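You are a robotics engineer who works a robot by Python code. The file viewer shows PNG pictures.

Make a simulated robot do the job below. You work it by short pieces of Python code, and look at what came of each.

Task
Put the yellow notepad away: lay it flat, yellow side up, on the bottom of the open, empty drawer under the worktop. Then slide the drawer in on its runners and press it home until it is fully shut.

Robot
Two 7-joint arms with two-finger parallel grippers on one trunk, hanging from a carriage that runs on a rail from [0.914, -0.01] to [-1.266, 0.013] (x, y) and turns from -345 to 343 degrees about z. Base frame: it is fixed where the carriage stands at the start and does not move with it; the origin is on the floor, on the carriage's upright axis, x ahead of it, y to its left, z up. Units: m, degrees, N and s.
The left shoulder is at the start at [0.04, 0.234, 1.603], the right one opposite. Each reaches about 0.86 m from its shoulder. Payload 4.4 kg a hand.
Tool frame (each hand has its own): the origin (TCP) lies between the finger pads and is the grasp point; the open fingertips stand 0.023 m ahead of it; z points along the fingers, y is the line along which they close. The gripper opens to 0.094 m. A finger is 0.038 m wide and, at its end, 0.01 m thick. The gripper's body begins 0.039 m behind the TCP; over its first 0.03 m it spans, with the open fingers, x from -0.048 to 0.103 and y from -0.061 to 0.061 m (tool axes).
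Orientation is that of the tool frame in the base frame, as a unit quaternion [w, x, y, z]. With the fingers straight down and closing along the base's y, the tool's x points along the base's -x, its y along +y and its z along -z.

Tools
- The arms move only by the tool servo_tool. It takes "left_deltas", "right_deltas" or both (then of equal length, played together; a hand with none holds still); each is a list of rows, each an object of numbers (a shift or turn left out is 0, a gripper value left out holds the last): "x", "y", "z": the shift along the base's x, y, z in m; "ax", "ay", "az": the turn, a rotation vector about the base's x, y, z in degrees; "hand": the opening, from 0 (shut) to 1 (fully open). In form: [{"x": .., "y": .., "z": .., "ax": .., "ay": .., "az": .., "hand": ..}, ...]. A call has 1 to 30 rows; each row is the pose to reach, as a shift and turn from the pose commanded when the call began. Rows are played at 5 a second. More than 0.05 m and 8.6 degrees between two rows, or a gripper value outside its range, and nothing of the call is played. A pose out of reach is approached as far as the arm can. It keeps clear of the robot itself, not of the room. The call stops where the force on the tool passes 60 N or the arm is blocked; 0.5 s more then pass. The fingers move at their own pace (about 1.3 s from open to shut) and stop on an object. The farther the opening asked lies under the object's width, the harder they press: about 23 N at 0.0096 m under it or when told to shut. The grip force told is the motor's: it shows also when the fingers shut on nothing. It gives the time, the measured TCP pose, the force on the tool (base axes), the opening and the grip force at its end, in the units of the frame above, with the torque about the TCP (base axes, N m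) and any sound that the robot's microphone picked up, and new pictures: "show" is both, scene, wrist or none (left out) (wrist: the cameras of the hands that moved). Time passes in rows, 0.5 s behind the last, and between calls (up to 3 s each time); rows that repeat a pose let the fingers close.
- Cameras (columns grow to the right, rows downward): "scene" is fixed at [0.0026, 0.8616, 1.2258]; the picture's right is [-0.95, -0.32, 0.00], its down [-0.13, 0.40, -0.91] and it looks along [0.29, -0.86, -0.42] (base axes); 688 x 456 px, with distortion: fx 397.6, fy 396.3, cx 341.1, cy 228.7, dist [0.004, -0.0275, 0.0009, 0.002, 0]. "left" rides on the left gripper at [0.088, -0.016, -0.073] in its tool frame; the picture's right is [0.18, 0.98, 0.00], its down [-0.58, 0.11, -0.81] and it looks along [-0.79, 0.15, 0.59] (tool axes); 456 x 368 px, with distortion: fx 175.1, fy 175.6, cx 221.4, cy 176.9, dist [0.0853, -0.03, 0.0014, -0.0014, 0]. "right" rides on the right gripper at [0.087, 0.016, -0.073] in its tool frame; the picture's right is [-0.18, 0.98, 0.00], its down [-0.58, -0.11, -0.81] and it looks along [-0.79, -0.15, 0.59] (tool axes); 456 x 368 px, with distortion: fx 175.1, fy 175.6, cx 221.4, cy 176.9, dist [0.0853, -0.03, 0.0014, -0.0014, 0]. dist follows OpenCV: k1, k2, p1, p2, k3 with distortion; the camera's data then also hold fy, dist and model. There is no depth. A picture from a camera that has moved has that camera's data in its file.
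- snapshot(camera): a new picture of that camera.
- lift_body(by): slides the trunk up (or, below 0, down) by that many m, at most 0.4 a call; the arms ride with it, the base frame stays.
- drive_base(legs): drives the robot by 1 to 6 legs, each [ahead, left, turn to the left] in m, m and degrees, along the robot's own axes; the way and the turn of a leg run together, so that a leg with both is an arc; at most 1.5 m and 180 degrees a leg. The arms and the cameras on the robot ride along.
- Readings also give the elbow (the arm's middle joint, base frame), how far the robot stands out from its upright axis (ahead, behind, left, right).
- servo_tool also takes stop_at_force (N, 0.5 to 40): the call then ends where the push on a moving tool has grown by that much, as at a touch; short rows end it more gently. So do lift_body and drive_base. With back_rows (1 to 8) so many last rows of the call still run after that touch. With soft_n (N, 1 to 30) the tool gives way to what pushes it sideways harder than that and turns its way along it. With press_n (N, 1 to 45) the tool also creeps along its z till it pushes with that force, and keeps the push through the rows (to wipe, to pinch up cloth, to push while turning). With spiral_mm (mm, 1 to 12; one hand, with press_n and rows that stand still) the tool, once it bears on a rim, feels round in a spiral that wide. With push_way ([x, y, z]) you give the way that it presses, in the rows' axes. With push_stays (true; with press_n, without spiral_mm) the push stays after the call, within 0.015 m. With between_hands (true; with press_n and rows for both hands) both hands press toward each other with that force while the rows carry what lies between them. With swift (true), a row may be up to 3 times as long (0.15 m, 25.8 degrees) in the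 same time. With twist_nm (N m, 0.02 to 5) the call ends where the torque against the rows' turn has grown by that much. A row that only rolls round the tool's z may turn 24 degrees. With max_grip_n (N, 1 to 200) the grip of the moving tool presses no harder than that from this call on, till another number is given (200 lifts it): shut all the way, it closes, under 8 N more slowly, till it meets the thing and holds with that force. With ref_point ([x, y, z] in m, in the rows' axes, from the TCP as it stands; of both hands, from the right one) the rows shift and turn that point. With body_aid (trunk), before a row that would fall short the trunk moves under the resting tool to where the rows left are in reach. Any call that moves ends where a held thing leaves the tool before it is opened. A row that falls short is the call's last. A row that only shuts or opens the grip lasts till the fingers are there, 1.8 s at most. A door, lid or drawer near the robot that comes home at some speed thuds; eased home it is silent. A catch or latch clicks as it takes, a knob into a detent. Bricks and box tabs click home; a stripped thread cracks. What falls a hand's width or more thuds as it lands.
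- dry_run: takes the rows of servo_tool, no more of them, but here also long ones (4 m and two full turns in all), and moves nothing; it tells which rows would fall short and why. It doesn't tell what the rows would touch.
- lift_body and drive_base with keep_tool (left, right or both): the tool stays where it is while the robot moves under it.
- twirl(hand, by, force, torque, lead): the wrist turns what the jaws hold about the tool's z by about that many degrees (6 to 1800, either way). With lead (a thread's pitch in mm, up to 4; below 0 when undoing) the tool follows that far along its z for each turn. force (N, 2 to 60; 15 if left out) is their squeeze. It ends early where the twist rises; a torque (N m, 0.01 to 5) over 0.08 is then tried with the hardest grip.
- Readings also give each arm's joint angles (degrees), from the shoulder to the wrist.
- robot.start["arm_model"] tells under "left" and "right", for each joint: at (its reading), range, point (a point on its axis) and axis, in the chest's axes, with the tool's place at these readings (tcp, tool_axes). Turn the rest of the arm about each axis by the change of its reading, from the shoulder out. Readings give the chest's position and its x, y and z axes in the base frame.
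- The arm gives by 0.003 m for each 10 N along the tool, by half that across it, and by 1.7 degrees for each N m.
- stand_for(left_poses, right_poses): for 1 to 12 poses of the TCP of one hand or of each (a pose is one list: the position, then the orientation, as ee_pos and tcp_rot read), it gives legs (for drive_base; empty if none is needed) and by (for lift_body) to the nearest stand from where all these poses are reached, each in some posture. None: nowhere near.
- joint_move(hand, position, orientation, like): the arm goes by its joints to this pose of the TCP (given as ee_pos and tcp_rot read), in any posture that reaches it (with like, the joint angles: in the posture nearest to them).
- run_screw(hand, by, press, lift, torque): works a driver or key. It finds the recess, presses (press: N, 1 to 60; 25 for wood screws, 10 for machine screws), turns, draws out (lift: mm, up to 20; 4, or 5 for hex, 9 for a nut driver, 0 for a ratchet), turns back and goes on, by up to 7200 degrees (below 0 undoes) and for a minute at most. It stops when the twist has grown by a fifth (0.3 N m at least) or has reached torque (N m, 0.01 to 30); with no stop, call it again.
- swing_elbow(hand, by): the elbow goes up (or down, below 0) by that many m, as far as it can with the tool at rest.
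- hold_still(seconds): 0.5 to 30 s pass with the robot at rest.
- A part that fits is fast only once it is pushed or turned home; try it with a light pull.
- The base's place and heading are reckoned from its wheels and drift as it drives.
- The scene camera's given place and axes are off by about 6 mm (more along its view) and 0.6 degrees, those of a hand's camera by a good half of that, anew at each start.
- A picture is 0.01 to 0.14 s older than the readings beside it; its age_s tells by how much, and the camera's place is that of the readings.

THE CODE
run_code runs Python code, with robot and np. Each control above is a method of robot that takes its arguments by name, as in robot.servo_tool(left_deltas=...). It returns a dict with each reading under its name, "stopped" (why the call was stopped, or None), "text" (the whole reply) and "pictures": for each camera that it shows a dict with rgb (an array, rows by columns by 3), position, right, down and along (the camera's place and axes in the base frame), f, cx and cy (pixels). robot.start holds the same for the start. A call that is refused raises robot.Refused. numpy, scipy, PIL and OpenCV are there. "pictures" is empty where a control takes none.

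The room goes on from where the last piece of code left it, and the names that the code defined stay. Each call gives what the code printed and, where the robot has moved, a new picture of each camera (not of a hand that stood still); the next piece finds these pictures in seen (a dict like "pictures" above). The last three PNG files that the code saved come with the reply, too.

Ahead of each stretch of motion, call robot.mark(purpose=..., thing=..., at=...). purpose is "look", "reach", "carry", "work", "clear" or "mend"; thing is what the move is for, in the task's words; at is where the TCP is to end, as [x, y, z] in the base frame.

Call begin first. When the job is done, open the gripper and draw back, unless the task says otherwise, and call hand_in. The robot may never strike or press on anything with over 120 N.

Request:
begin()

```text
The code runs in /workdir/runs/start0.
time_s: 0.0
left_ee_pos: [0.5238, 0.2212, 1.1282]
left_tcp_rot: [-0.001, 0.0, 1.0, 0.0]
left_force: [0.0, -0.2, -0.2]
left_torque: [0.02, -0.02, -0.01]
left_grip_width: 0.0941
left_gripper_force: 0.1
left_joint angles: [22.7, 12.6, -19.8, 80.1, 18.9, -97.8, 17.0]
left_elbow: [0.2072, 0.303, 1.2787]
right_ee_pos: [0.4557, -0.2482, 1.2053]
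right_tcp_rot: [0.0, -0.001, 1.0, -0.001]
right_force: [-0.1, -0.6, -0.2]
right_torque: [0.03, 0.02, 0.01]
right_grip_width: 0.0939
right_gripper_force: 0.0
right_joint angles: [13.6, 14.0, -10.7, 104.9, 17.6, -115.1, 15.1]
right_elbow: [0.1582, -0.3194, 1.2559]
trunk travel left (down, up): [-0.74, 0.03]
robot x, y, heading: [0.0016, -0.0009, -0.1]
stands out: [0.573, 0.094, 0.377, 0.385]
chest position: [-0.0017, 0.0, 1.604]
chest axes: [[1.0, 0.0, 0.0], [0.0, 1.0, 0.0], [0.0, 0.0, 1.0]]
at 0 s; pictures: scene, right, left
```

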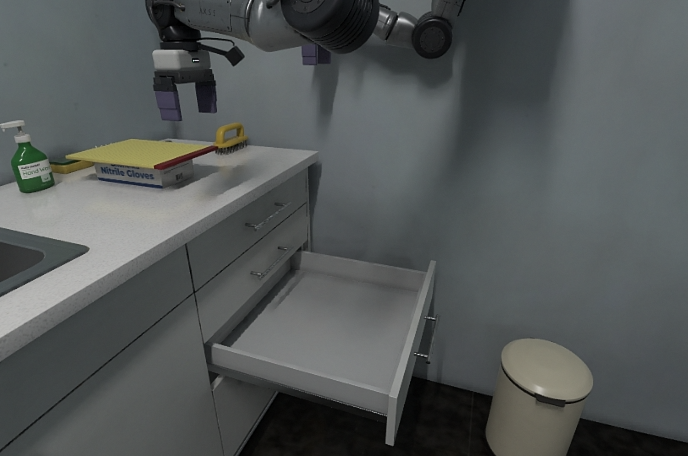

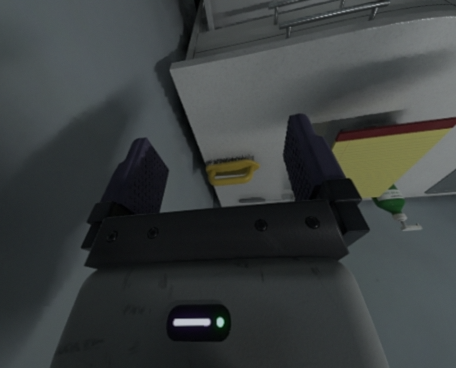

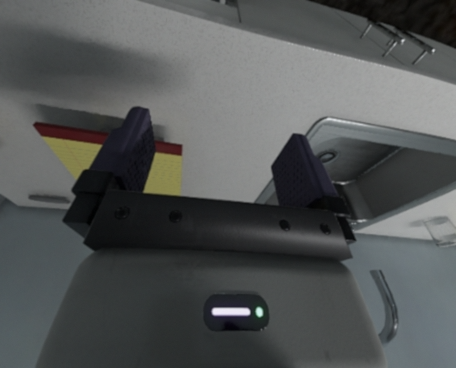

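```python
import cv2, json
from PIL import Image
print(robot.start.keys())
for k,v in robot.start['pictures'].items():
    print(k,{a:(b if a!='rgb' else b.shape) for a,b in v.items()})
print(robot.start['arm_model'])
def save(p,name,scale=2,crop=None):
    im=p['rgb']
    if crop: im=im[crop[1]:crop[3],crop[0]:crop[2]]
    im=cv2.resize(np.ascontiguousarray(im),None,fx=scale,fy=scale,interpolation=cv2.INTER_CUBIC)
    Image.fromarray(im).save(name)
P0=robot.start['pictures']
save(P0['scene'],'s.png',2)
save(P0['left'],'l.png',3)
save(P0['right'],'r.png',3)
```

```text
dict_keys(['stopped', 'text', 'time_s', 'left_ee_pos', 'left_tcp_rot', 'left_force', 'left_torque', 'left_grip_width', 'left_gripper_force', 'left_joint angles', 'left_elbow', 'right_ee_pos', 'right_tcp_rot', 'right_force', 'right_torque', 'right_grip_width', 'right_gripper_force', 'right_joint angles', 'right_elbow', 'trunk travel left (down, up)', 'robot x, y, heading', 'stands out', 'chest position', 'chest axes', 'pictures', 'arm_model'])
scene {'position': array([0.0026, 0.8616, 1.2258]), 'right': array([-0.9467, -0.3221,  0.    ]), 'down': array([-0.1348,  0.3961, -0.9083]), 'along': array([ 0.2925, -0.8599, -0.4184]), 'f': 397.6, 'cx': 341.1, 'cy': 228.7, 'fy': 396.3, 'dist': array([ 0.004 , -0.0275,  0.0009,  0.002 ,  0.    ]), 'model': 'radial', 'age_s': 0.055, 'rgb': (456, 688, 3)}
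right {'position': array([ 0.3675, -0.2317,  1.2768]), 'right': array([ 1.845e-01,  9.828e-01, -9.000e-04]), 'down': array([ 0.582 , -0.1086,  0.8058]), 'along': array([ 0.792 , -0.1492, -0.5922]), 'f': 175.1, 'cx': 221.4, 'cy': 176.9, 'fy': 175.6, 'dist': array([ 0.0853, -0.03  ,  0.0014, -0.0014,  0.    ]), 'model': 'radial', 'age_s': 0.033, 'rgb': (368, 456, 3)}
left {'position': array([0.4378, 0.2033, 1.2001]), 'right': array([-0.186 ,  0.9826,  0.0014]), 'down': array([0.5808, 0.1088, 0.8068]), 'along': array([ 0.7926,  0.1509, -0.5908]), 'f': 175.1, 'cx': 221.4, 'cy': 176.9, 'fy': 175.6, 'dist': array([ 0.0853, -0.03  ,  0.0014, -0.0014,  0.    ]), 'model': 'radial', 'age_s': 0.046, 'rgb': (368, 456, 3)}
{'left': {'at': [22.71, 12.62, -19.85, 80.11, 18.89, -97.81, 16.96], 'range': [[-66.0, 170.0], [-23.0, 147.0], [-147.0, 147.0], [2.0, 144.0], [-164.0, 164.0], [-115.0, 115.0], [-172.0, 172.0]], 'point': [[0.04, 0.1614, 0.0], [0.04, 0.2343, 0.0], [0.0823, 0.2589, -0.1011], [0.2091, 0.3058, -0.3279], [0.3146, 0.2842, -0.343], [0.5244, 0.2203, -0.313], [0.5244, 0.2203, -0.368]], 'axis': [[0.0, -1.0, 0.0], [0.9225, 0.0, 0.3861], [-0.3768, -0.2185, 0.9002], [-0.2339, -0.9179, -0.3207], [-0.9477, 0.2889, -0.1358], [-0.2916, -0.9565, 0.0001], [0.0001, 0.0, 1.0]], 'slides': [False, False, False, False, False, False, False], 'tcp': [0.5244, 0.2203, -0.475], 'tool_axes': [[-1.0, -0.0001, 0.0001], [-0.0001, 1.0, 0.0], [-0.0001, 0.0, -1.0]]}, 'right': {'at': [13.62, 13.96, -10.68, 104.88, 17.61, -115.1, 15.11], 'range': [[-66.0, 170.0], [-23.0, 147.0], [-147.0, 147.0], [2.0, 144.0], [-164.0, 164.0], [-115.0, 115.0], [-172.0, 172.0]], 'point': [[0.04, -0.1614, 0.0], [0.04, -0.2344, 0.0], [0.0657, -0.2615, -0.1059], [0.1558, -0.3191, -0.3473], [0.2615, -0.3004, -0.3302], [0.4551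, -0.2482, -0.2364], [0.4551, -0.2482, -0.2914]], 'axis': [[0.0, -1.0, 0.0], [-0.9719, 0.0, -0.2355], [0.2285, -0.2413, -0.9432], [0.1243, -0.9536, 0.2741], [0.8745, 0.2358, 0.4238], [0.2603, -0.9655, 0.0], [-0.0003, -0.0001, -1.0]], 'slides': [False, False, False, False, False, False, False], 'tcp': [0.455, -0.2482, -0.3984], 'tool_axes': [[-1.0, 0.0004, 0.0003], [0.0004, 1.0, -0.0001], [-0.0003, -0.0001, -1.0]]}}
at 0 s; pictures: s.png, l.png, r.png
```

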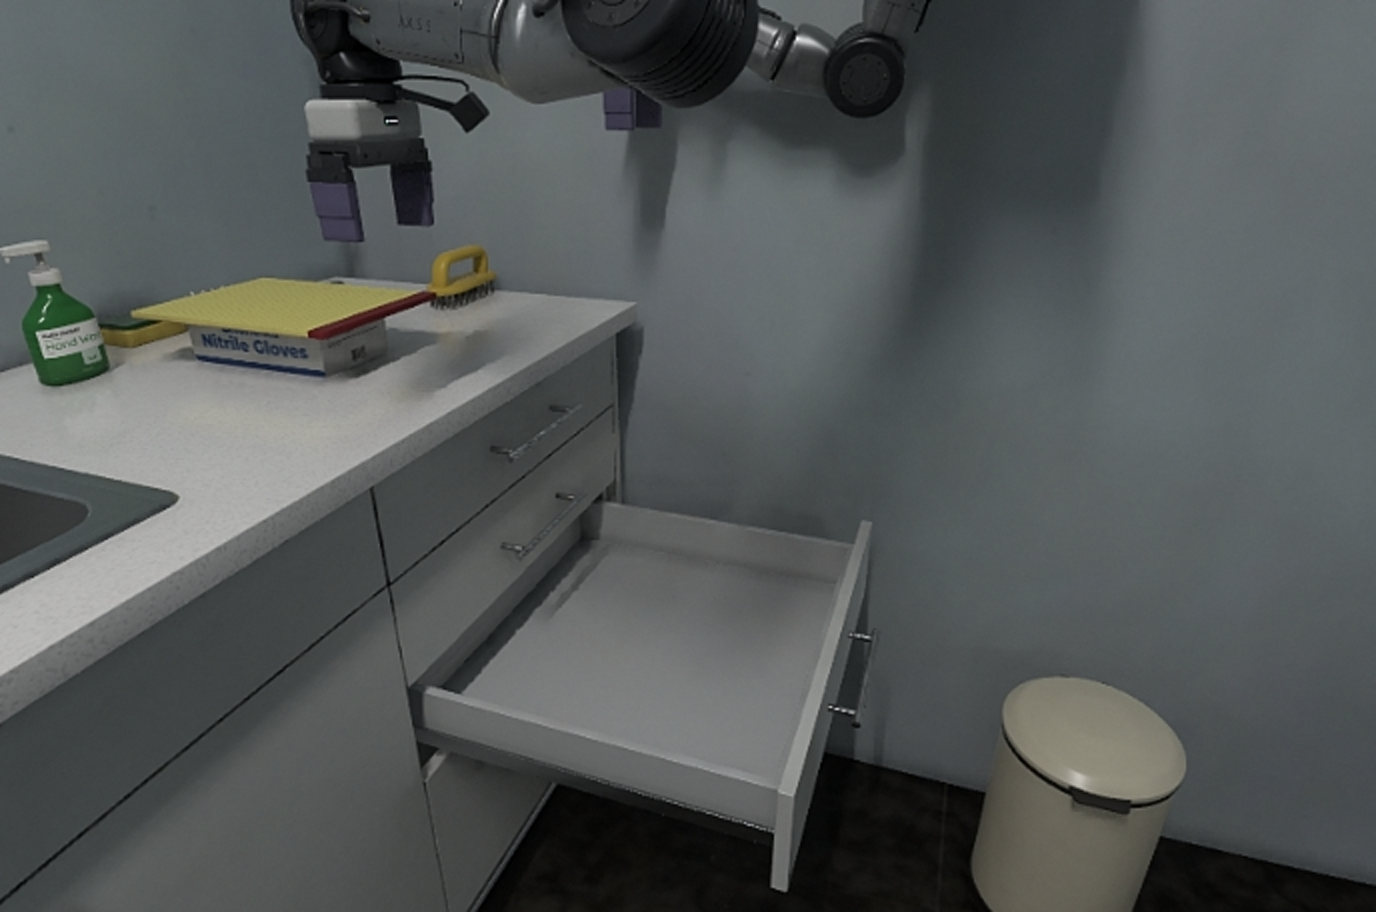

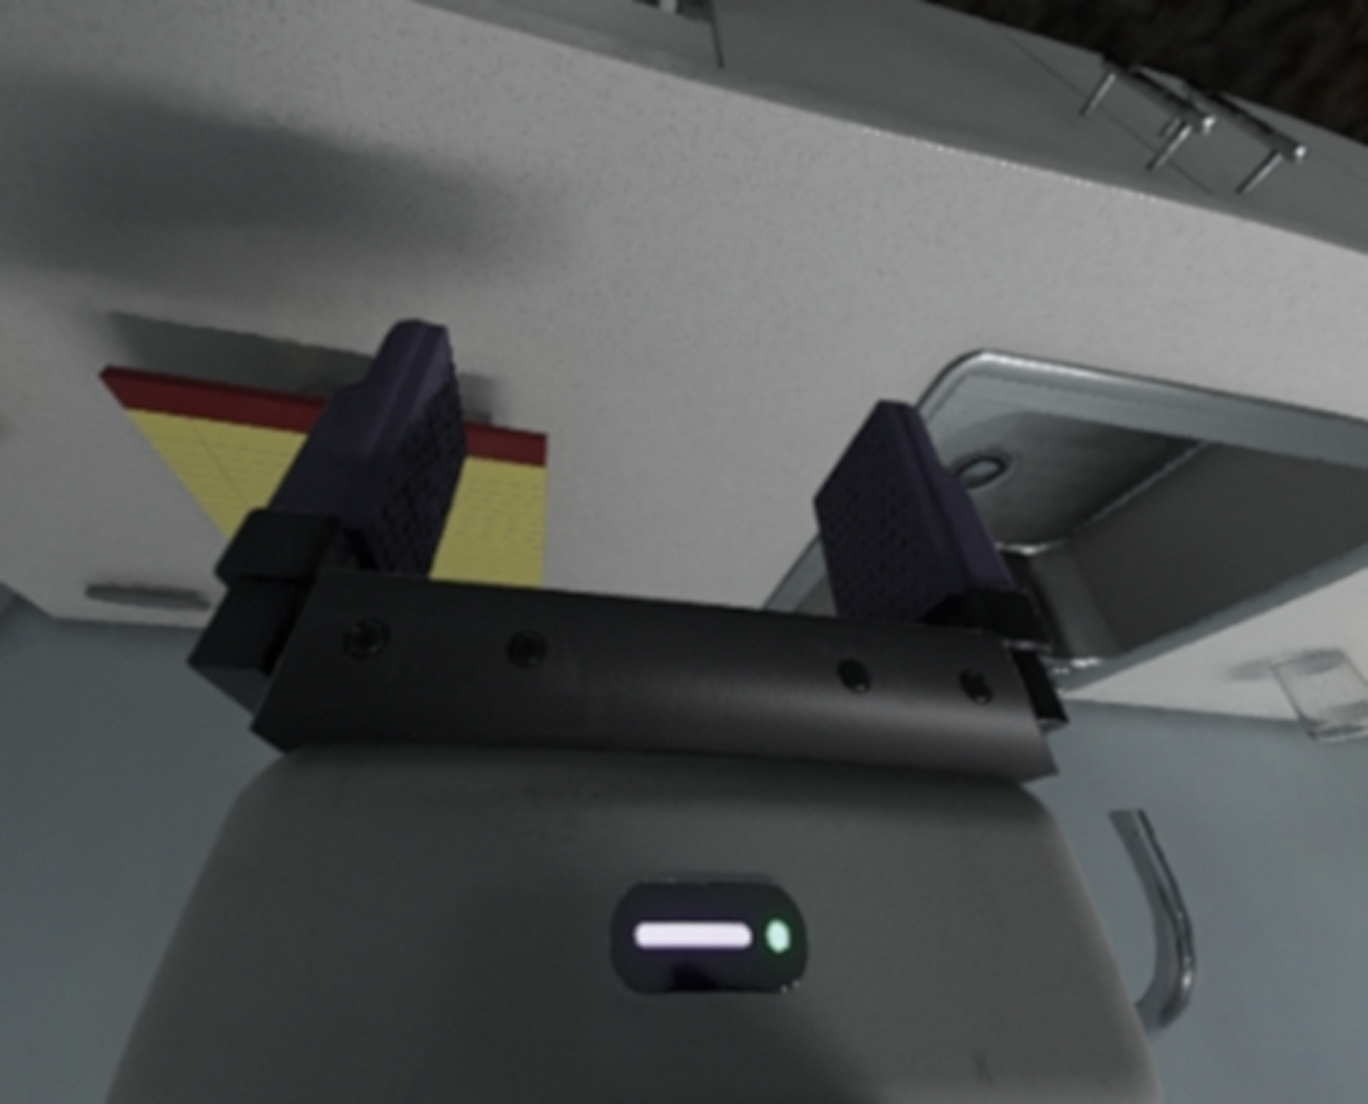

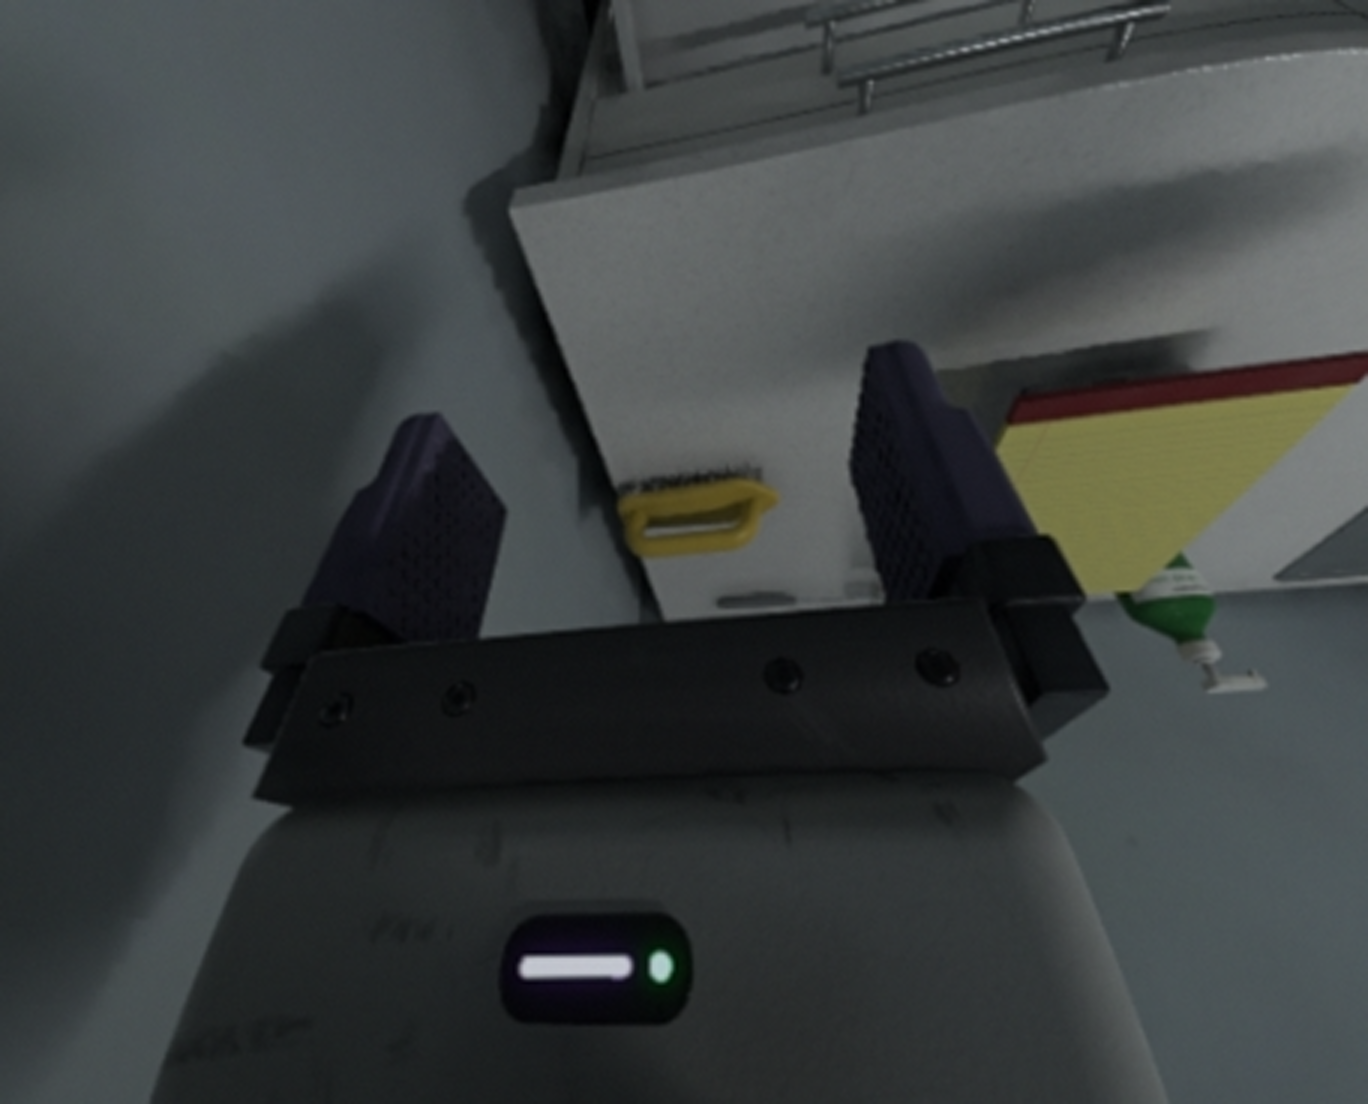

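```python
def K(p): return np.array([[p['f'],0,p['cx']],[0,p.get('fy',p['f']),p['cy']],[0,0,1.]])
def Rc(p):
    R=np.stack([p['right'],p['down'],p['along']],1)
    u,s,v=np.linalg.svd(R); return u@v
def ray(p,uv):
    n=cv2.undistortPointsIter(np.array([[uv]],float),K(p),np.array(p['dist'],float),None,None,(3,100,1e-9))[0,0]
    d=Rc(p)@np.array([n[0],n[1],1]); return np.array(p['position']),d/np.linalg.norm(d)
def proj(p,X):
    X=np.atleast_2d(np.array(X,float)); c=(X-np.array(p['position']))@Rc(p)
    return cv2.projectPoints(c,np.zeros(3),np.zeros(3),K(p),np.array(p['dist'],float))[0][:,0]
def tri(*obs):
    A=np.zeros((3,3));b=np.zeros(3);rs=[]
    for p,uv in obs:
        o,d=ray(p,uv);M=np.eye(3)-np.outer(d,d);A+=M;b+=M@o;rs.append((o,M))
    X=np.linalg.solve(A,b)
    return X.round(4),[round(float(np.linalg.norm(M@(X-o))),4) for o,M in rs]
def onp(p,uv,val,ax=2):
    o,d=ray(p,uv);return (o+d*(val-o[ax])/d[ax]).round(4)
def zoom(p,name,crop,scale,gain=1.0,step=10,pts=None):
    im=p['rgb'][crop[1]:crop[3],crop[0]:crop[2]]
    im=cv2.resize(np.ascontiguousarray(im),None,fx=scale,fy=scale,interpolation=cv2.INTER_CUBIC)
    im=np.clip(im.astype(float)*gain,0,255).astype(np.uint8)
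    for x in range(-(-crop[0]//step)*step,crop[2],step):
        X=int((x-crop[0]+.5)*scale); cv2.line(im,(X,0),(X,8),(255,0,0),1); cv2.putText(im,str(x),(X-12,20),0,0.38,(255,255,0),1)
    for y in range(-(-crop[1]//step)*step,crop[3],step):
        Y=int((y-crop[1]+.5)*scale); cv2.line(im,(0,Y),(8,Y),(255,0,0),1); cv2.putText(im,str(y),(10,Y+4),0,0.38,(255,255,0),1)
    if pts is not None:
        for u,v in pts:
            cv2.circle(im,(int((u-crop[0]+.5)*scale),int((v-crop[1]+.5)*scale)),3,(0,255,255),1)
    Image.fromarray(im).save(name)
S,L,R=P0['scene'],P0['left'],P0['right']
zoom(S,'a.png',(50,110,250,210),7,1.3)
zoom(S,'b.png',(180,230,460,456),5,1.6)
zoom(R,'c.png',(320,100,456,220),8,1.5)
```

```text
at 0 s; pictures: a.png, b.png, c.png
```

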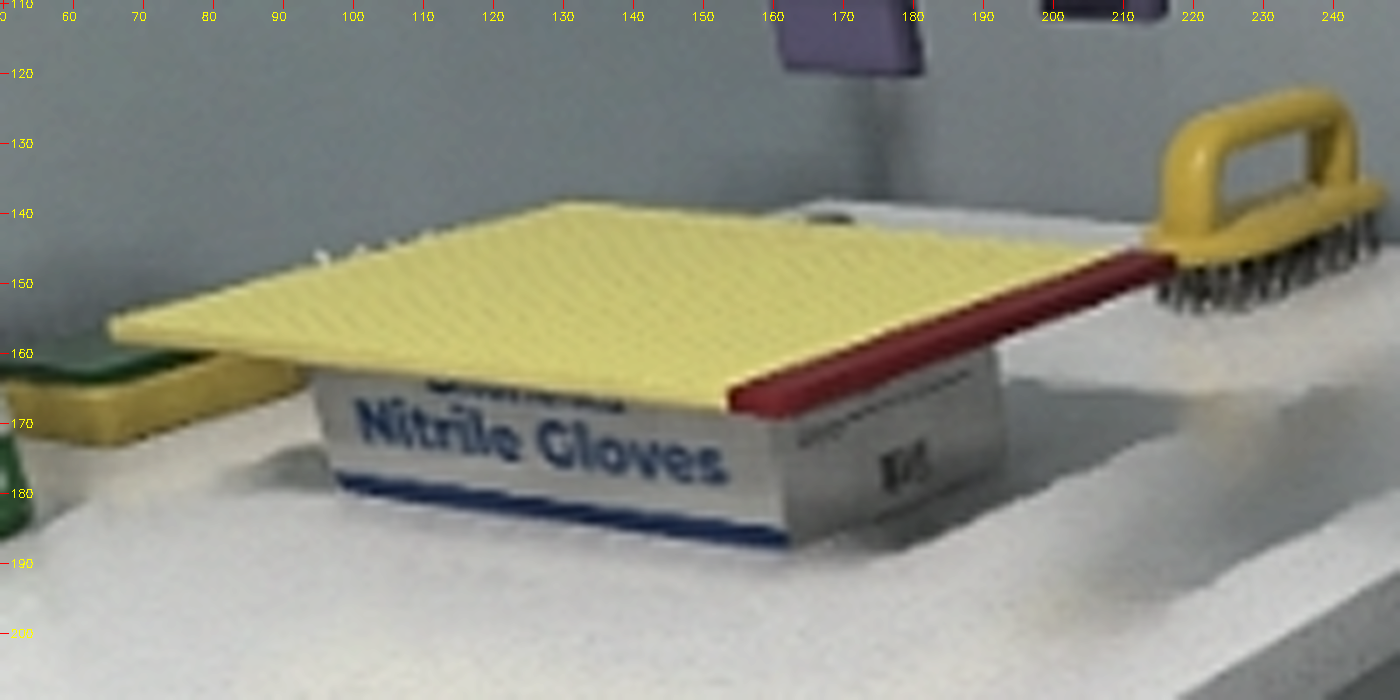

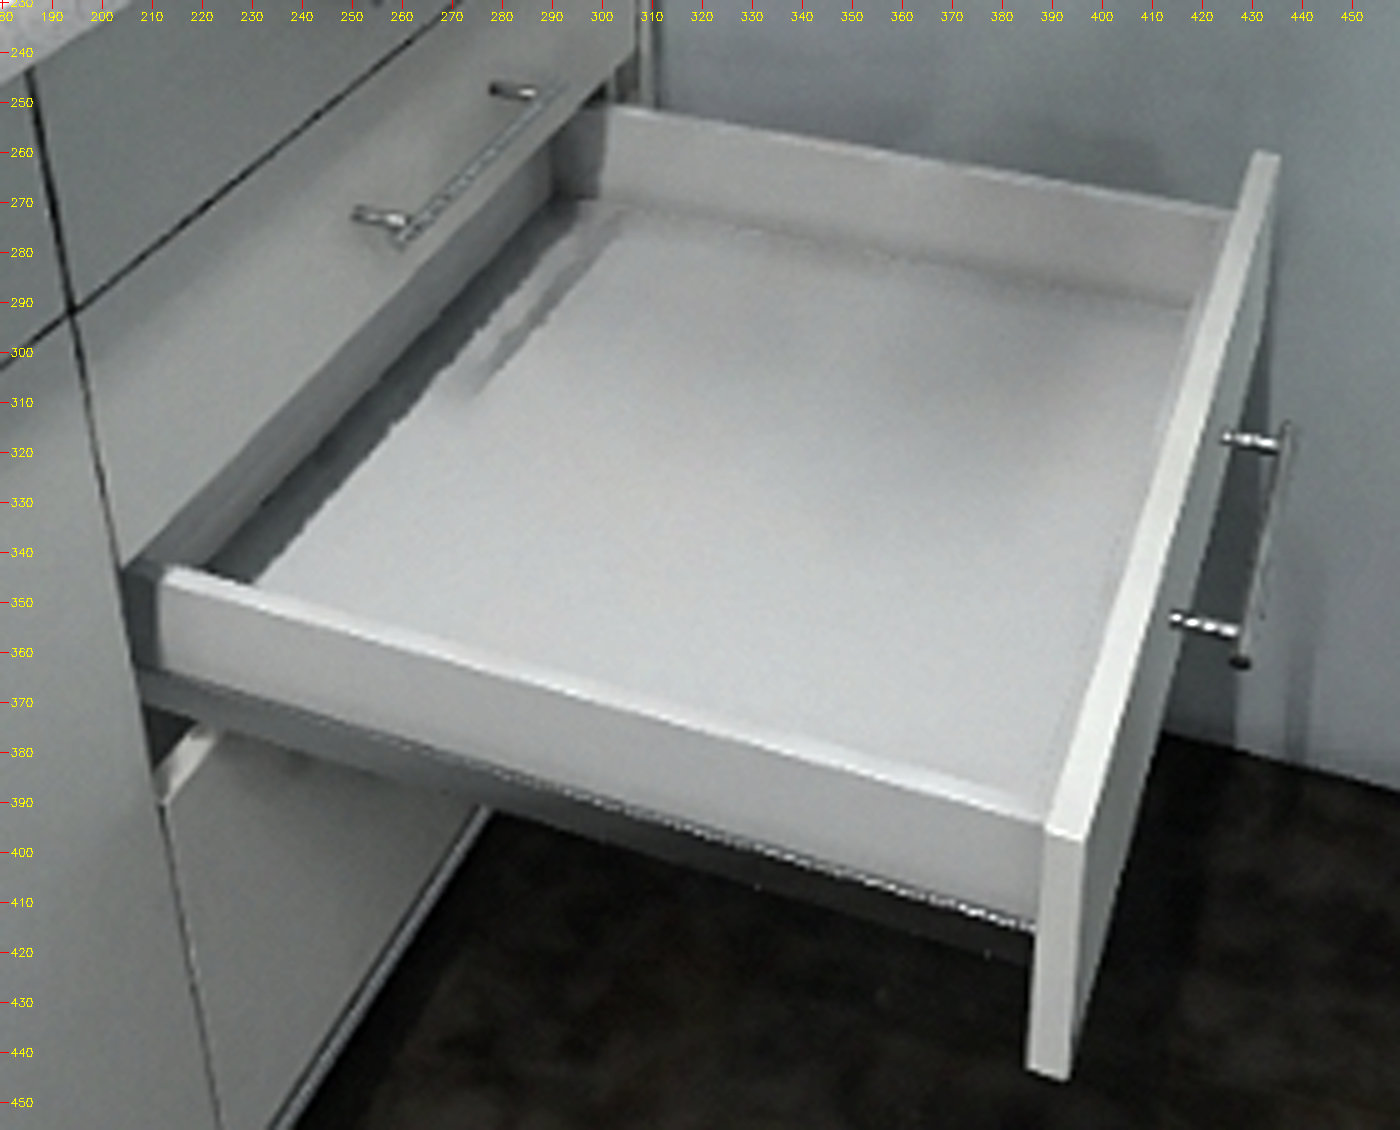

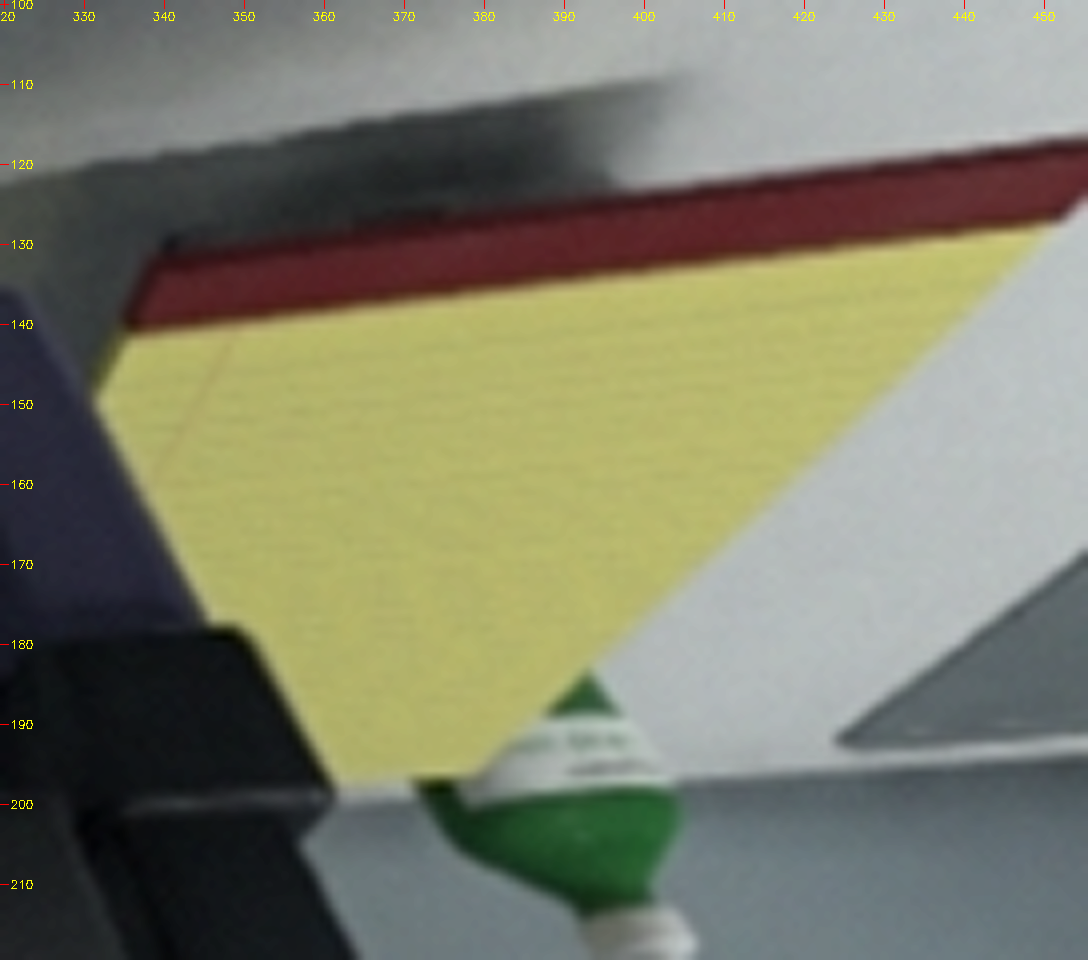

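```python
zoom(L,'a.png',(20,100,200,210),7,1.3)
zoom(R,'b.png',(150,0,420,100),5,1.8)
zoom(S,'c.png',(220,135,340,290),7,1.5)
```

```text
at 0 s; pictures: a.png, b.png, c.png
```

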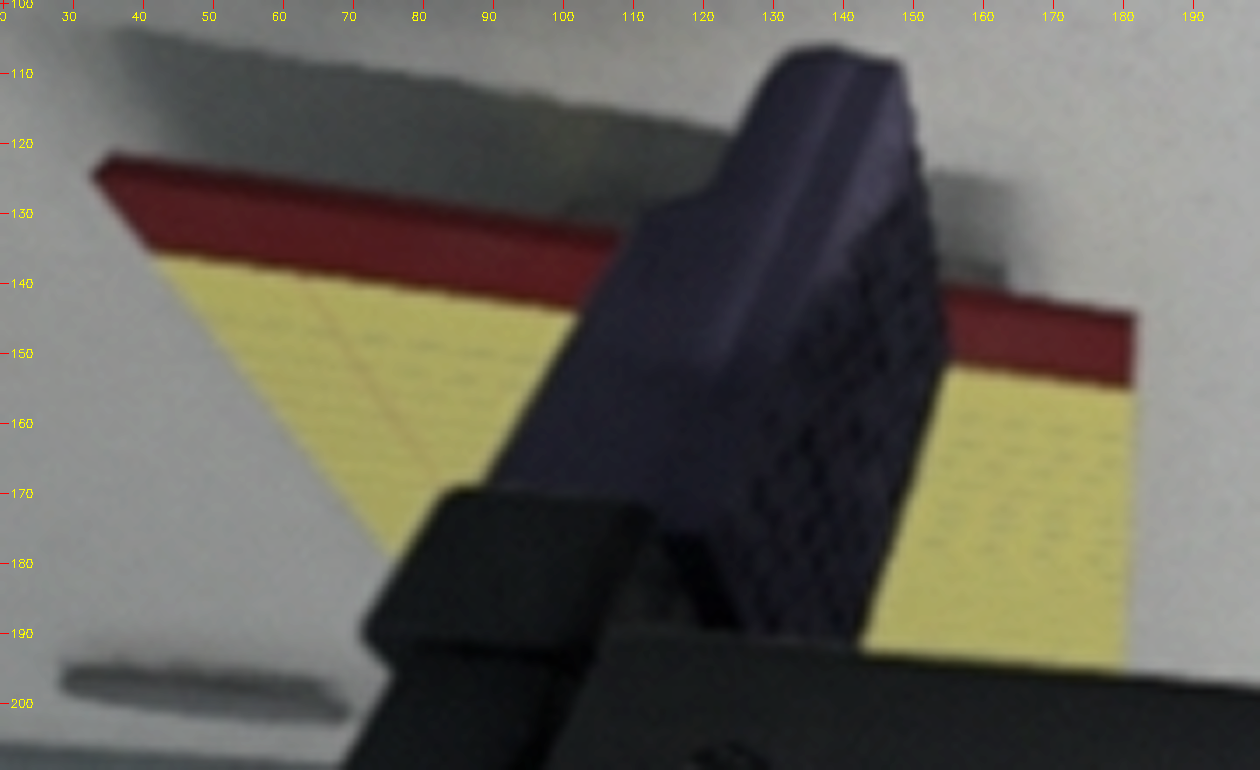

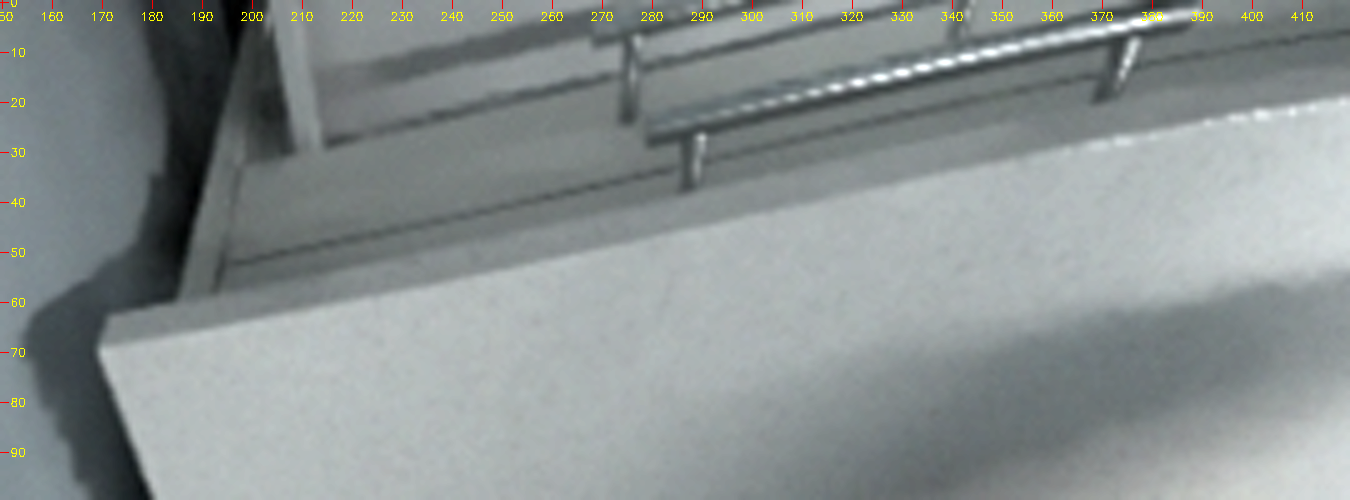

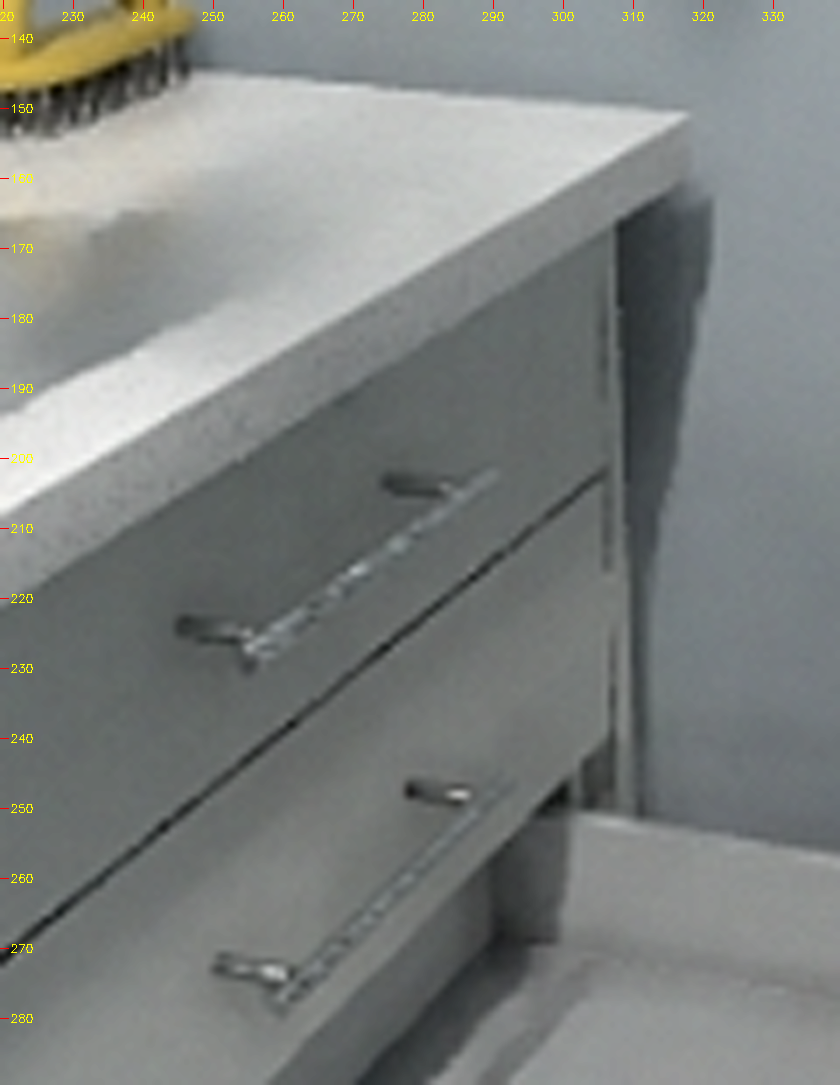

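```python
print('pad red/yellow, +y side',tri((S,(153.7,164.8)),(L,(181.3,155.2)),(R,(451.8,127.2))))
print('pad red/yellow, -y side',tri((S,(211,145.4)),(L,(41,135.4)),(R,(335.4,141.4))))
print('pad front top, +y side',tri((S,(160.5,165.6)),(L,(181.7,146.5))))
print('pad front top, -y side',tri((S,(217.2,145.9)),(L,(33,124.5)),(R,(339.7,132.5))))
print('pad rear +y',tri((S,(65,155)),(R,(379,196.5))))
print('worktop corner',tri((S,(318.2,151)),(R,(169.3,68.8))))
print('handle1 post -y base',tri((S,(274.8,203.5)),(R,(287.5,37))))
print('handle1 post +y base',tri((S,(245.3,223.8)),(R,(370,19))))
print('handle1 bar -y end',tri((S,(290.2,202.5)),(R,(279,26.3))))
print('handle1 bar +y end',tri((S,(255,229)),(R,(389,2.7))))
print('handle2 post -y base',tri((S,(278,247.3)),(R,(275,24))))
print('handle2 post +y base',tri((S,(250.6,272.2)),(R,(341,7.5))))
print('front2 lower corner',tri((S,(306,240.5)),(R,(198.3,32.5))))
print('front1/2 corner',tri((S,(305.7,202)),(R,(194.5,52.5))))
```

```text
pad red/yellow, +y side (array([0.6823, 0.174 , 0.9815]), [0.0023, 0.0026, 0.0018])
pad red/yellow, -y side (array([ 0.6799, -0.036 ,  0.9804]), [0.002, 0.0026, 0.001])
pad front top, +y side (array([0.6575, 0.1776, 0.9842]), [0.0019, 0.0019])
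pad front top, -y side (array([ 0.658 , -0.0342,  0.9803]), [0.0028, 0.002, 0.0017])
pad rear +y (array([0.9601, 0.17  , 0.9822]), [0.0022, 0.0022])
worktop corner (array([ 0.5004, -0.3586,  0.9071]), [0.0017, 0.0017])
handle1 post -y base (array([ 0.536 , -0.1149,  0.8009]), [0.0057, 0.0057])
handle1 post +y base (array([0.5385, 0.0448, 0.8014]), [0.0063, 0.0063])
handle1 bar -y end (array([ 0.5055, -0.138 ,  0.8024]), [0.0026, 0.0026])
handle1 bar +y end (array([0.5083, 0.0637, 0.8032]), [0.0028, 0.0028])
handle2 post -y base (array([ 0.5446, -0.1185,  0.654 ]), [0.0005, 0.0005])
handle2 post +y base (array([0.5452, 0.0434, 0.6551]), [0.0008, 0.0008])
front2 lower corner (array([ 0.5454, -0.3381,  0.5738]), [0.0018, 0.0018])
front1/2 corner (array([ 0.5426, -0.3376,  0.7266]), [0.0004, 0.0004])
at 0 s; pictures: none, as the robot has not moved
```

```python
print('cab front left edge', [onp(S,uv,0.543,0) for uv in [(186,244),(194,292),(204,344),(211.5,391),(223,455)]])
for z in (0.571,):
    print('drawer front top', [onp(S,uv,z) for uv in [(388.7,396.3),(396.3,398),(430.5,260),(435.7,260.6)]])
x=onp(S,(396.3,398),0.571)
print('front bottom',onp(S,(393.3,445.5),x[1],1),onp(S,(385,443),x[1],1))
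for yy in (0.24,0.235,0.23):
    print('near side top outer',yy,onp(S,(212,346),yy,1),onp(S,(388,398),yy,1),'bottom',onp(S,(211.5,363.5),yy,1),onp(S,(387,414),yy,1))
for yy in (-0.30,-0.295):
    print('far side top inner',yy,onp(S,(301,251.8),yy,1),onp(S,(426,273),yy,1),'bottom',onp(S,(290,269),yy,1),onp(S,(417,291),yy,1))
print('handle posts',onp(S,(424,317),x[0],0),onp(S,(414,353),x[0],0))
print('box',[onp(S,uv,0.909) for uv in [(98,180),(162.3,188),(193.5,177)]])
print('pad corners',[onp(S,uv,0.981) for uv in [(65,155),(131,138.3),(217.2,145.9),(160.5,165.6)]])
print('pad thickness',onp(S,(153.7,164.8),0.175,1),onp(S,(153.9,168.5),0.175,1))
print('worktop edge',[onp(S,uv,0.909) for uv in [(318.2,151),(220,208),(0,338)]])
print('bin',onp(S,(547,367),0.33),'wall/floor',onp(S,(450,385),0),onp(S,(680,441),0))
print('soap',onp(S,(37,187),0.909),'sponge',onp(S,(65,173),0.909),'brush',onp(S,(230,150),0.909))
```

```text
cab front left edge [array([0.543 , 0.2709, 0.8532]), array([0.543 , 0.2733, 0.7362]), array([0.543 , 0.2721, 0.5902]), array([0.543 , 0.2764, 0.4444]), array([0.543 , 0.2794, 0.2081])]
drawer front top [array([0.1028, 0.2648, 0.571 ]), array([0.0872, 0.264 , 0.571 ]), array([ 0.0953, -0.3424,  0.571 ]), array([ 0.0784, -0.3438,  0.571 ])]
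front bottom [0.0856 0.264  0.428 ] [0.1041 0.264  0.4281]
near side top outer 0.24 [0.5491 0.24   0.5559] [0.1082 0.24   0.5384] bottom [0.5602 0.24   0.4962] [0.1081 0.24   0.4901]
near side top outer 0.235 [0.5535 0.235  0.5505] [0.1091 0.235  0.5329] bottom [0.5647 0.235  0.4903] [0.1089 0.235  0.4842]
near side top outer 0.23 [0.5579 0.23   0.5451] [0.1099 0.23   0.5273] bottom [0.5692 0.23   0.4844] [0.1098 0.23   0.4783]
far side top inner -0.3 [ 0.5517 -0.3     0.5451] [ 0.102  -0.3     0.5431] bottom [ 0.6005 -0.3     0.4634] [ 0.1256 -0.3     0.4673]
far side top inner -0.295 [ 0.5493 -0.295   0.548 ] [ 0.1016 -0.295   0.546 ] bottom [ 0.598  -0.295   0.4667] [ 0.1251 -0.295   0.4706]
handle posts [ 0.0872 -0.2201  0.4257] [ 0.0872 -0.009   0.4559]
box [array([0.9264, 0.1255, 0.909 ]), array([0.7183, 0.1246, 0.909 ]), array([0.7032, 0.0243, 0.909 ])]
pad corners [array([0.9736, 0.1612, 0.981 ]), array([ 0.9658, -0.0469,  0.981 ]), array([ 0.6639, -0.0418,  0.981 ]), array([0.6707, 0.166 , 0.981 ])]
pad thickness [0.681  0.175  0.9844] [0.6825 0.175  0.9756]
worktop edge [array([ 0.4953, -0.3505,  0.909 ]), array([0.5053, 0.1932, 0.909 ]), array([0.513 , 0.6421, 0.909 ])]
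bin [-0.2947 -0.2211  0.33  ] wall/floor [-0.0275 -0.3894  0.    ] [-0.8068 -0.3754  0.    ]
soap [1.0285 0.2179 0.909 ] sponge [1.0709 0.1056 0.909 ] brush [ 0.7816 -0.2693  0.909 ]
at 0 s; pictures: none, as the robot has not moved
```

```python
from scipy.spatial.transform import Rotation as Rot, Slerp
def q2R(q): return Rot.from_quat([q[1],q[2],q[3],q[0]])
def R2q(r):
    q=r.as_quat(); return [float(q[3]),float(q[0]),float(q[1]),float(q[2])]
st=robot.start
p0=np.array(st['left_ee_pos']);r0=q2R(st['left_tcp_rot'])
pts=[]
for sx in(-1,1):
    for sy in(-1,1):
        pts.append([sx*0.019,sy*0.057,0.023])
        pts.append([sx*0.035,sy*0.055,-0.075])
pts+= [[0,0,-0.162],[0,0,-0.107],[0,0,0],[0.088,-0.016,-0.073]]
uv=proj(S,p0+r0.apply(pts))
print(np.c_[pts,uv].round(3))
zoom(S,'a.png',(130,0,290,130),8,1.8,pts=uv)
p1=np.array(st['right_ee_pos']);r1=q2R(st['right_tcp_rot'])
uv=proj(S,np.r_[p1+r1.apply(pts),[st['right_elbow']],[st['left_elbow']]])
zoom(S,'b.png',(270,0,500,130),6,1.8,pts=uv)
zoom(S,'c.png',(380,300,688,456),4,1.8,step=20)
```

```text
[[-1.90000e-02 -5.70000e-02  2.30000e-02  2.00523e+02  1.11626e+02]
 [-3.50000e-02 -5.50000e-02 -7.50000e-02  1.85733e+02  5.98050e+01]
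 [-1.90000e-02  5.70000e-02  2.30000e-02  1.60825e+02  1.20730e+02]
 [-3.50000e-02  5.50000e-02 -7.50000e-02  1.43651e+02  6.19630e+01]
 [ 1.90000e-02 -5.70000e-02  2.30000e-02  2.16391e+02  1.12441e+02]
 [ 3.50000e-02 -5.50000e-02 -7.50000e-02  2.16299e+02  5.98790e+01]
 [ 1.90000e-02  5.70000e-02  2.30000e-02  1.78211e+02  1.21783e+02]
 [ 3.50000e-02  5.50000e-02 -7.50000e-02  1.77080e+02  6.20100e+01]
 [ 0.00000e+00  0.00000e+00 -1.62000e-01  1.73771e+02  6.47200e+00]
 [ 0.00000e+00  0.00000e+00 -1.07000e-01  1.78866e+02  4.13970e+01]
 [ 0.00000e+00  0.00000e+00  0.00000e+00  1.88257e+02  1.03824e+02]
 [ 8.80000e-02 -1.60000e-02 -7.30000e-02  2.28894e+02  6.18790e+01]]
at 0 s; pictures: a.png, b.png, c.png
```

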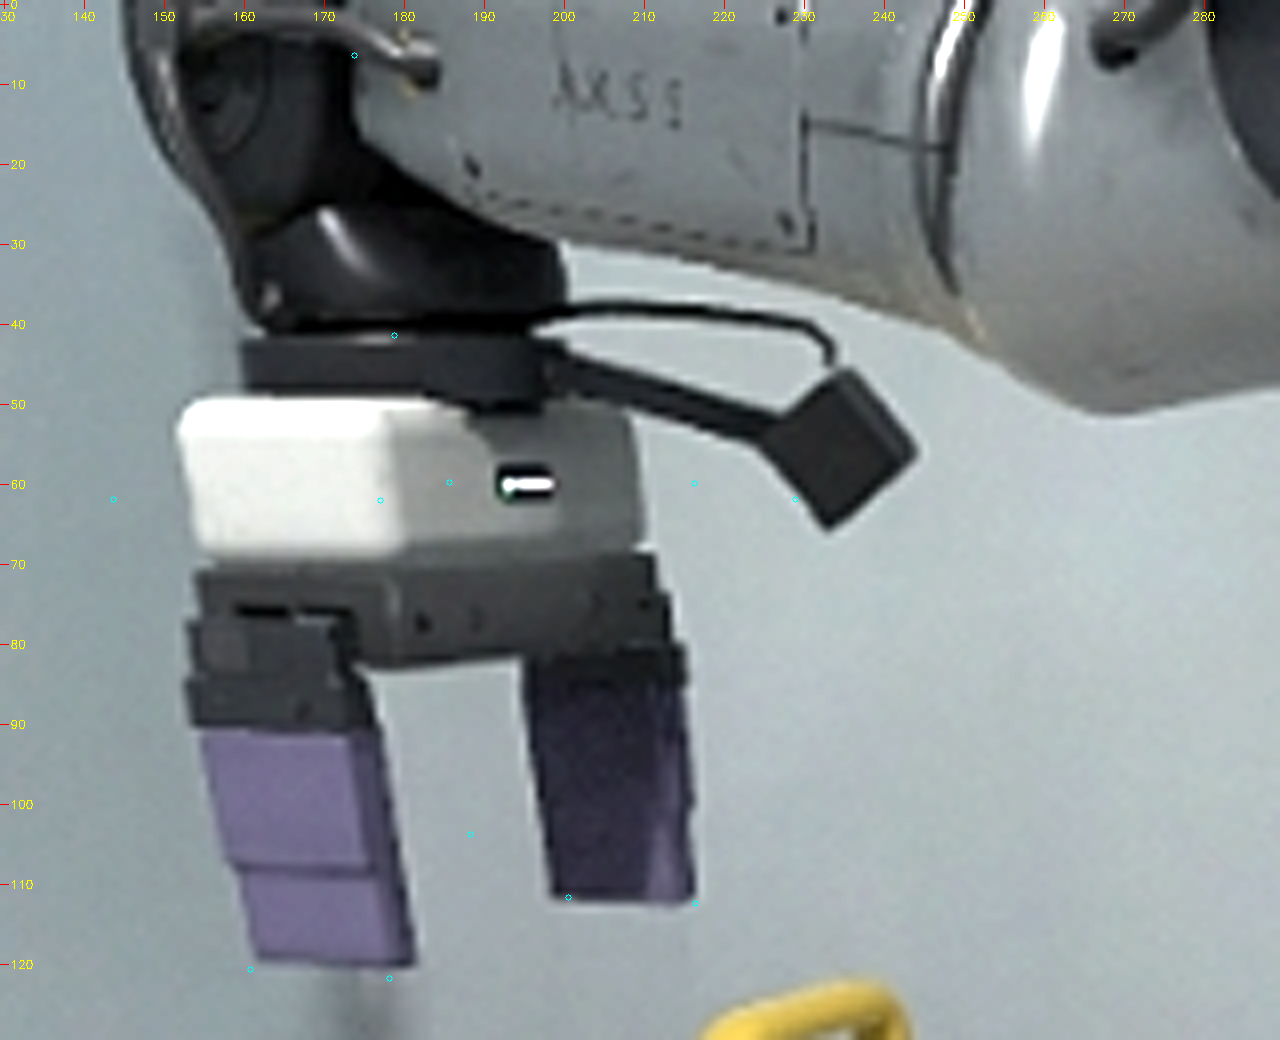

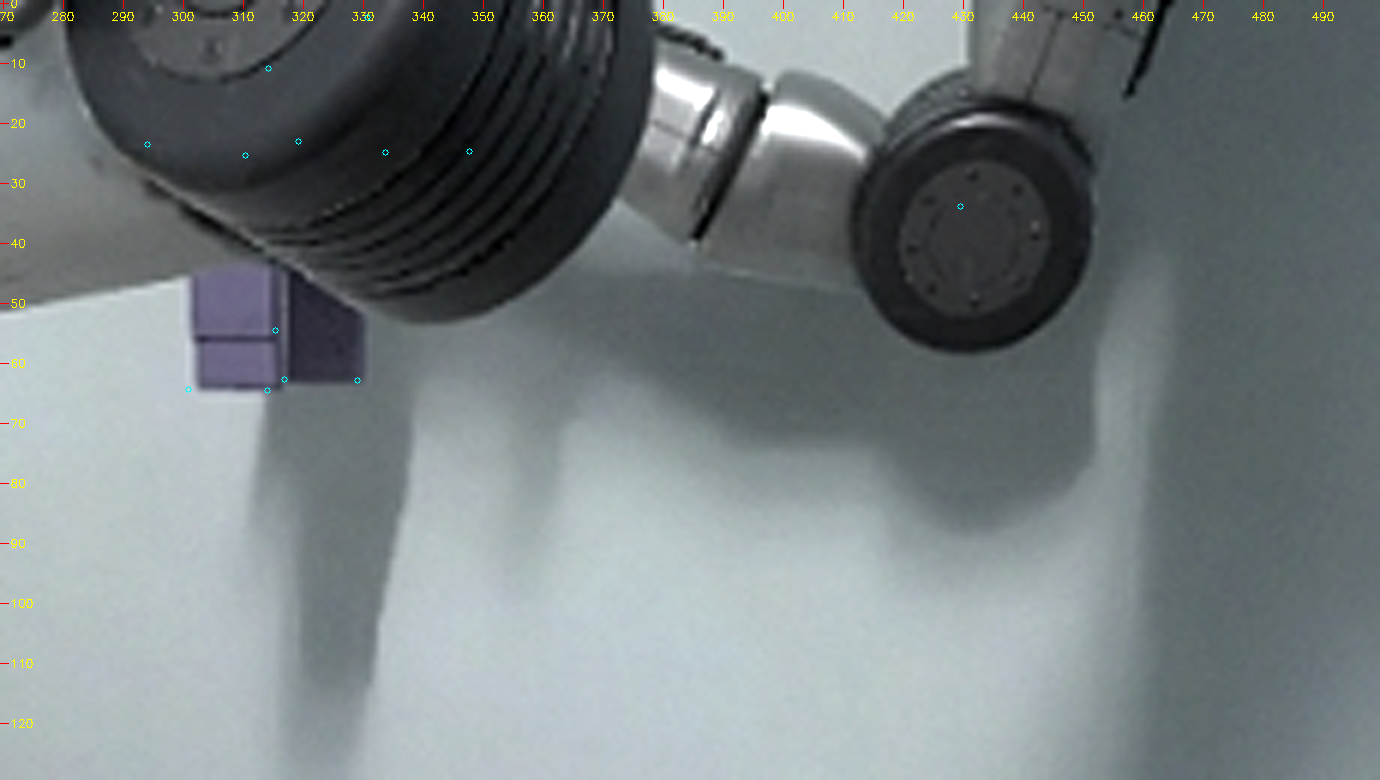

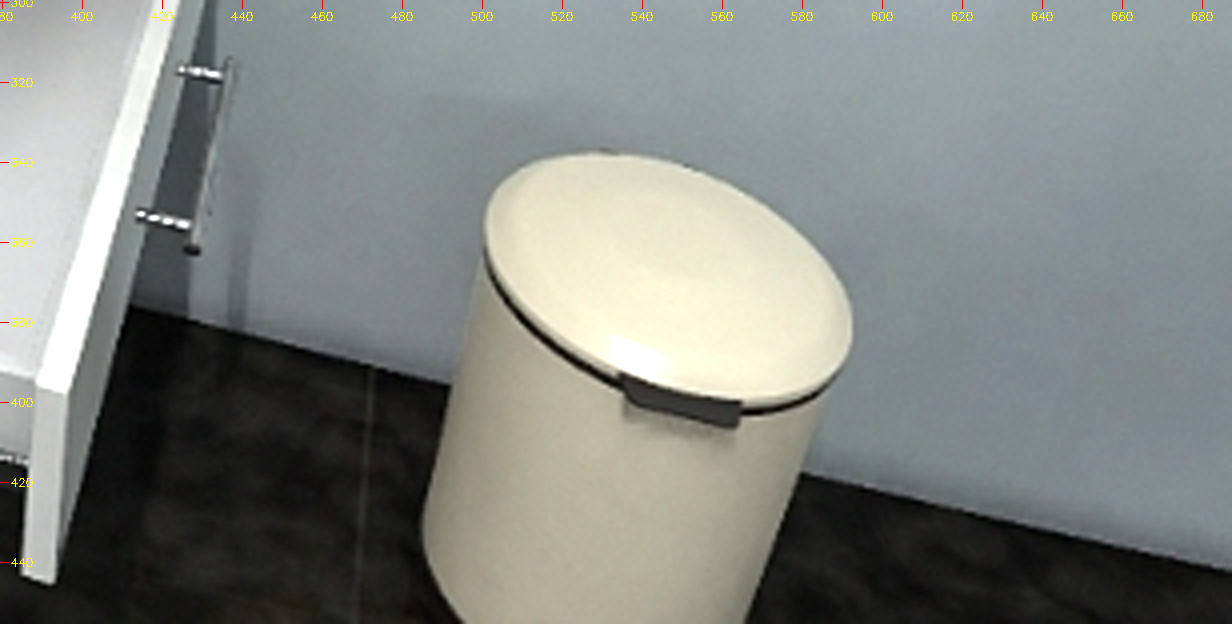

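```python
print('shadow of corner on wall',tri((S,(321.3,163)),(R,(154.5,70))),tri((S,(321.3,173)),(R,(156,63))))
print('handle',[onp(S,uv,0.5) for uv in [(424,317),(414,353),(437,315),(427.7,362)]])
zoom(R,'a.png',(140,0,260,110),8,2.5)
def ori(pitch,yaw=0):
    # fingers along +x, closing upright (tool y down), pitched down by pitch
    B=Rot.from_matrix(np.array([[0,-1,0],[0,0,-1],[1,0,0]]).T)
    return Rot.from_euler('z',yaw,degrees=True)*Rot.from_euler('y',pitch,degrees=True)*B
def mkrows(p0,r0,poses):
    rows=[]
    for p,r,h in poses:
        d=np.array(p)-p0; a=(r*r0.inv()).as_rotvec(degrees=True)
        row=dict(x=float(d[0]),y=float(d[1]),z=float(d[2]),ax=float(a[0]),ay=float(a[1]),az=float(a[2]))
        if h is not None: row['hand']=float(np.clip(h,0,1))
        rows.append(row)
    return rows
def ease(n):
    t=np.arange(1,n+1)/n
    return 0.4*t+0.6*(0.5-0.5*np.cos(np.pi*t))
def line(pa,ra,pb,rb,n,ha=None,hb=None):
    sl=Slerp([0,1],Rot.concatenate([ra,rb]))
    return [(np.array(pa)+(np.array(pb)-pa)*s,sl(min(s,1)),None if ha is None else ha+(hb-ha)*s) for s in ease(n)]
path=line(p0,r0,[0.60,0.07,1.20],ori(2,-0.8),22,1,0.5)
d=robot.dry_run(left_deltas=mkrows(p0,r0,path))
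print(d)
def pose(p,r): return [float(x) for x in p]+R2q(r)
print(robot.stand_for(left_poses=[pose([0.60,0.07,0.977],ori(2)),pose([0.675,0.07,0.977],ori(2)),pose([0.675,0.07,1.03],ori(0))])['text'])
print(robot.stand_for(left_poses=[pose([0.27,0.03,0.6],ori(28)),pose([0.26,0.03,0.52],ori(55)),pose([0.02,-0.03,0.55],ori(35)),pose([0.53,-0.03,0.55],ori(35))])['text'])
```

```text
shadow of corner on wall (array([ 0.5144, -0.4112,  0.8516]), [0.0048, 0.0048]) (array([ 0.5162, -0.4164,  0.8131]), [0.0037, 0.0037])
handle [array([ 0.0793, -0.1197,  0.5   ]), array([0.0824, 0.0408, 0.5   ]), array([ 0.0443, -0.1418,  0.5   ]), array([0.0444, 0.062 , 0.5   ])]
{'stopped': None, 'text': 'every row is in reach', 'every row is in reach': '', 'pictures': {}}
legs: []
by: -0.4
legs: []
by: -0.6
at 0 s; pictures: scene, a.png
```

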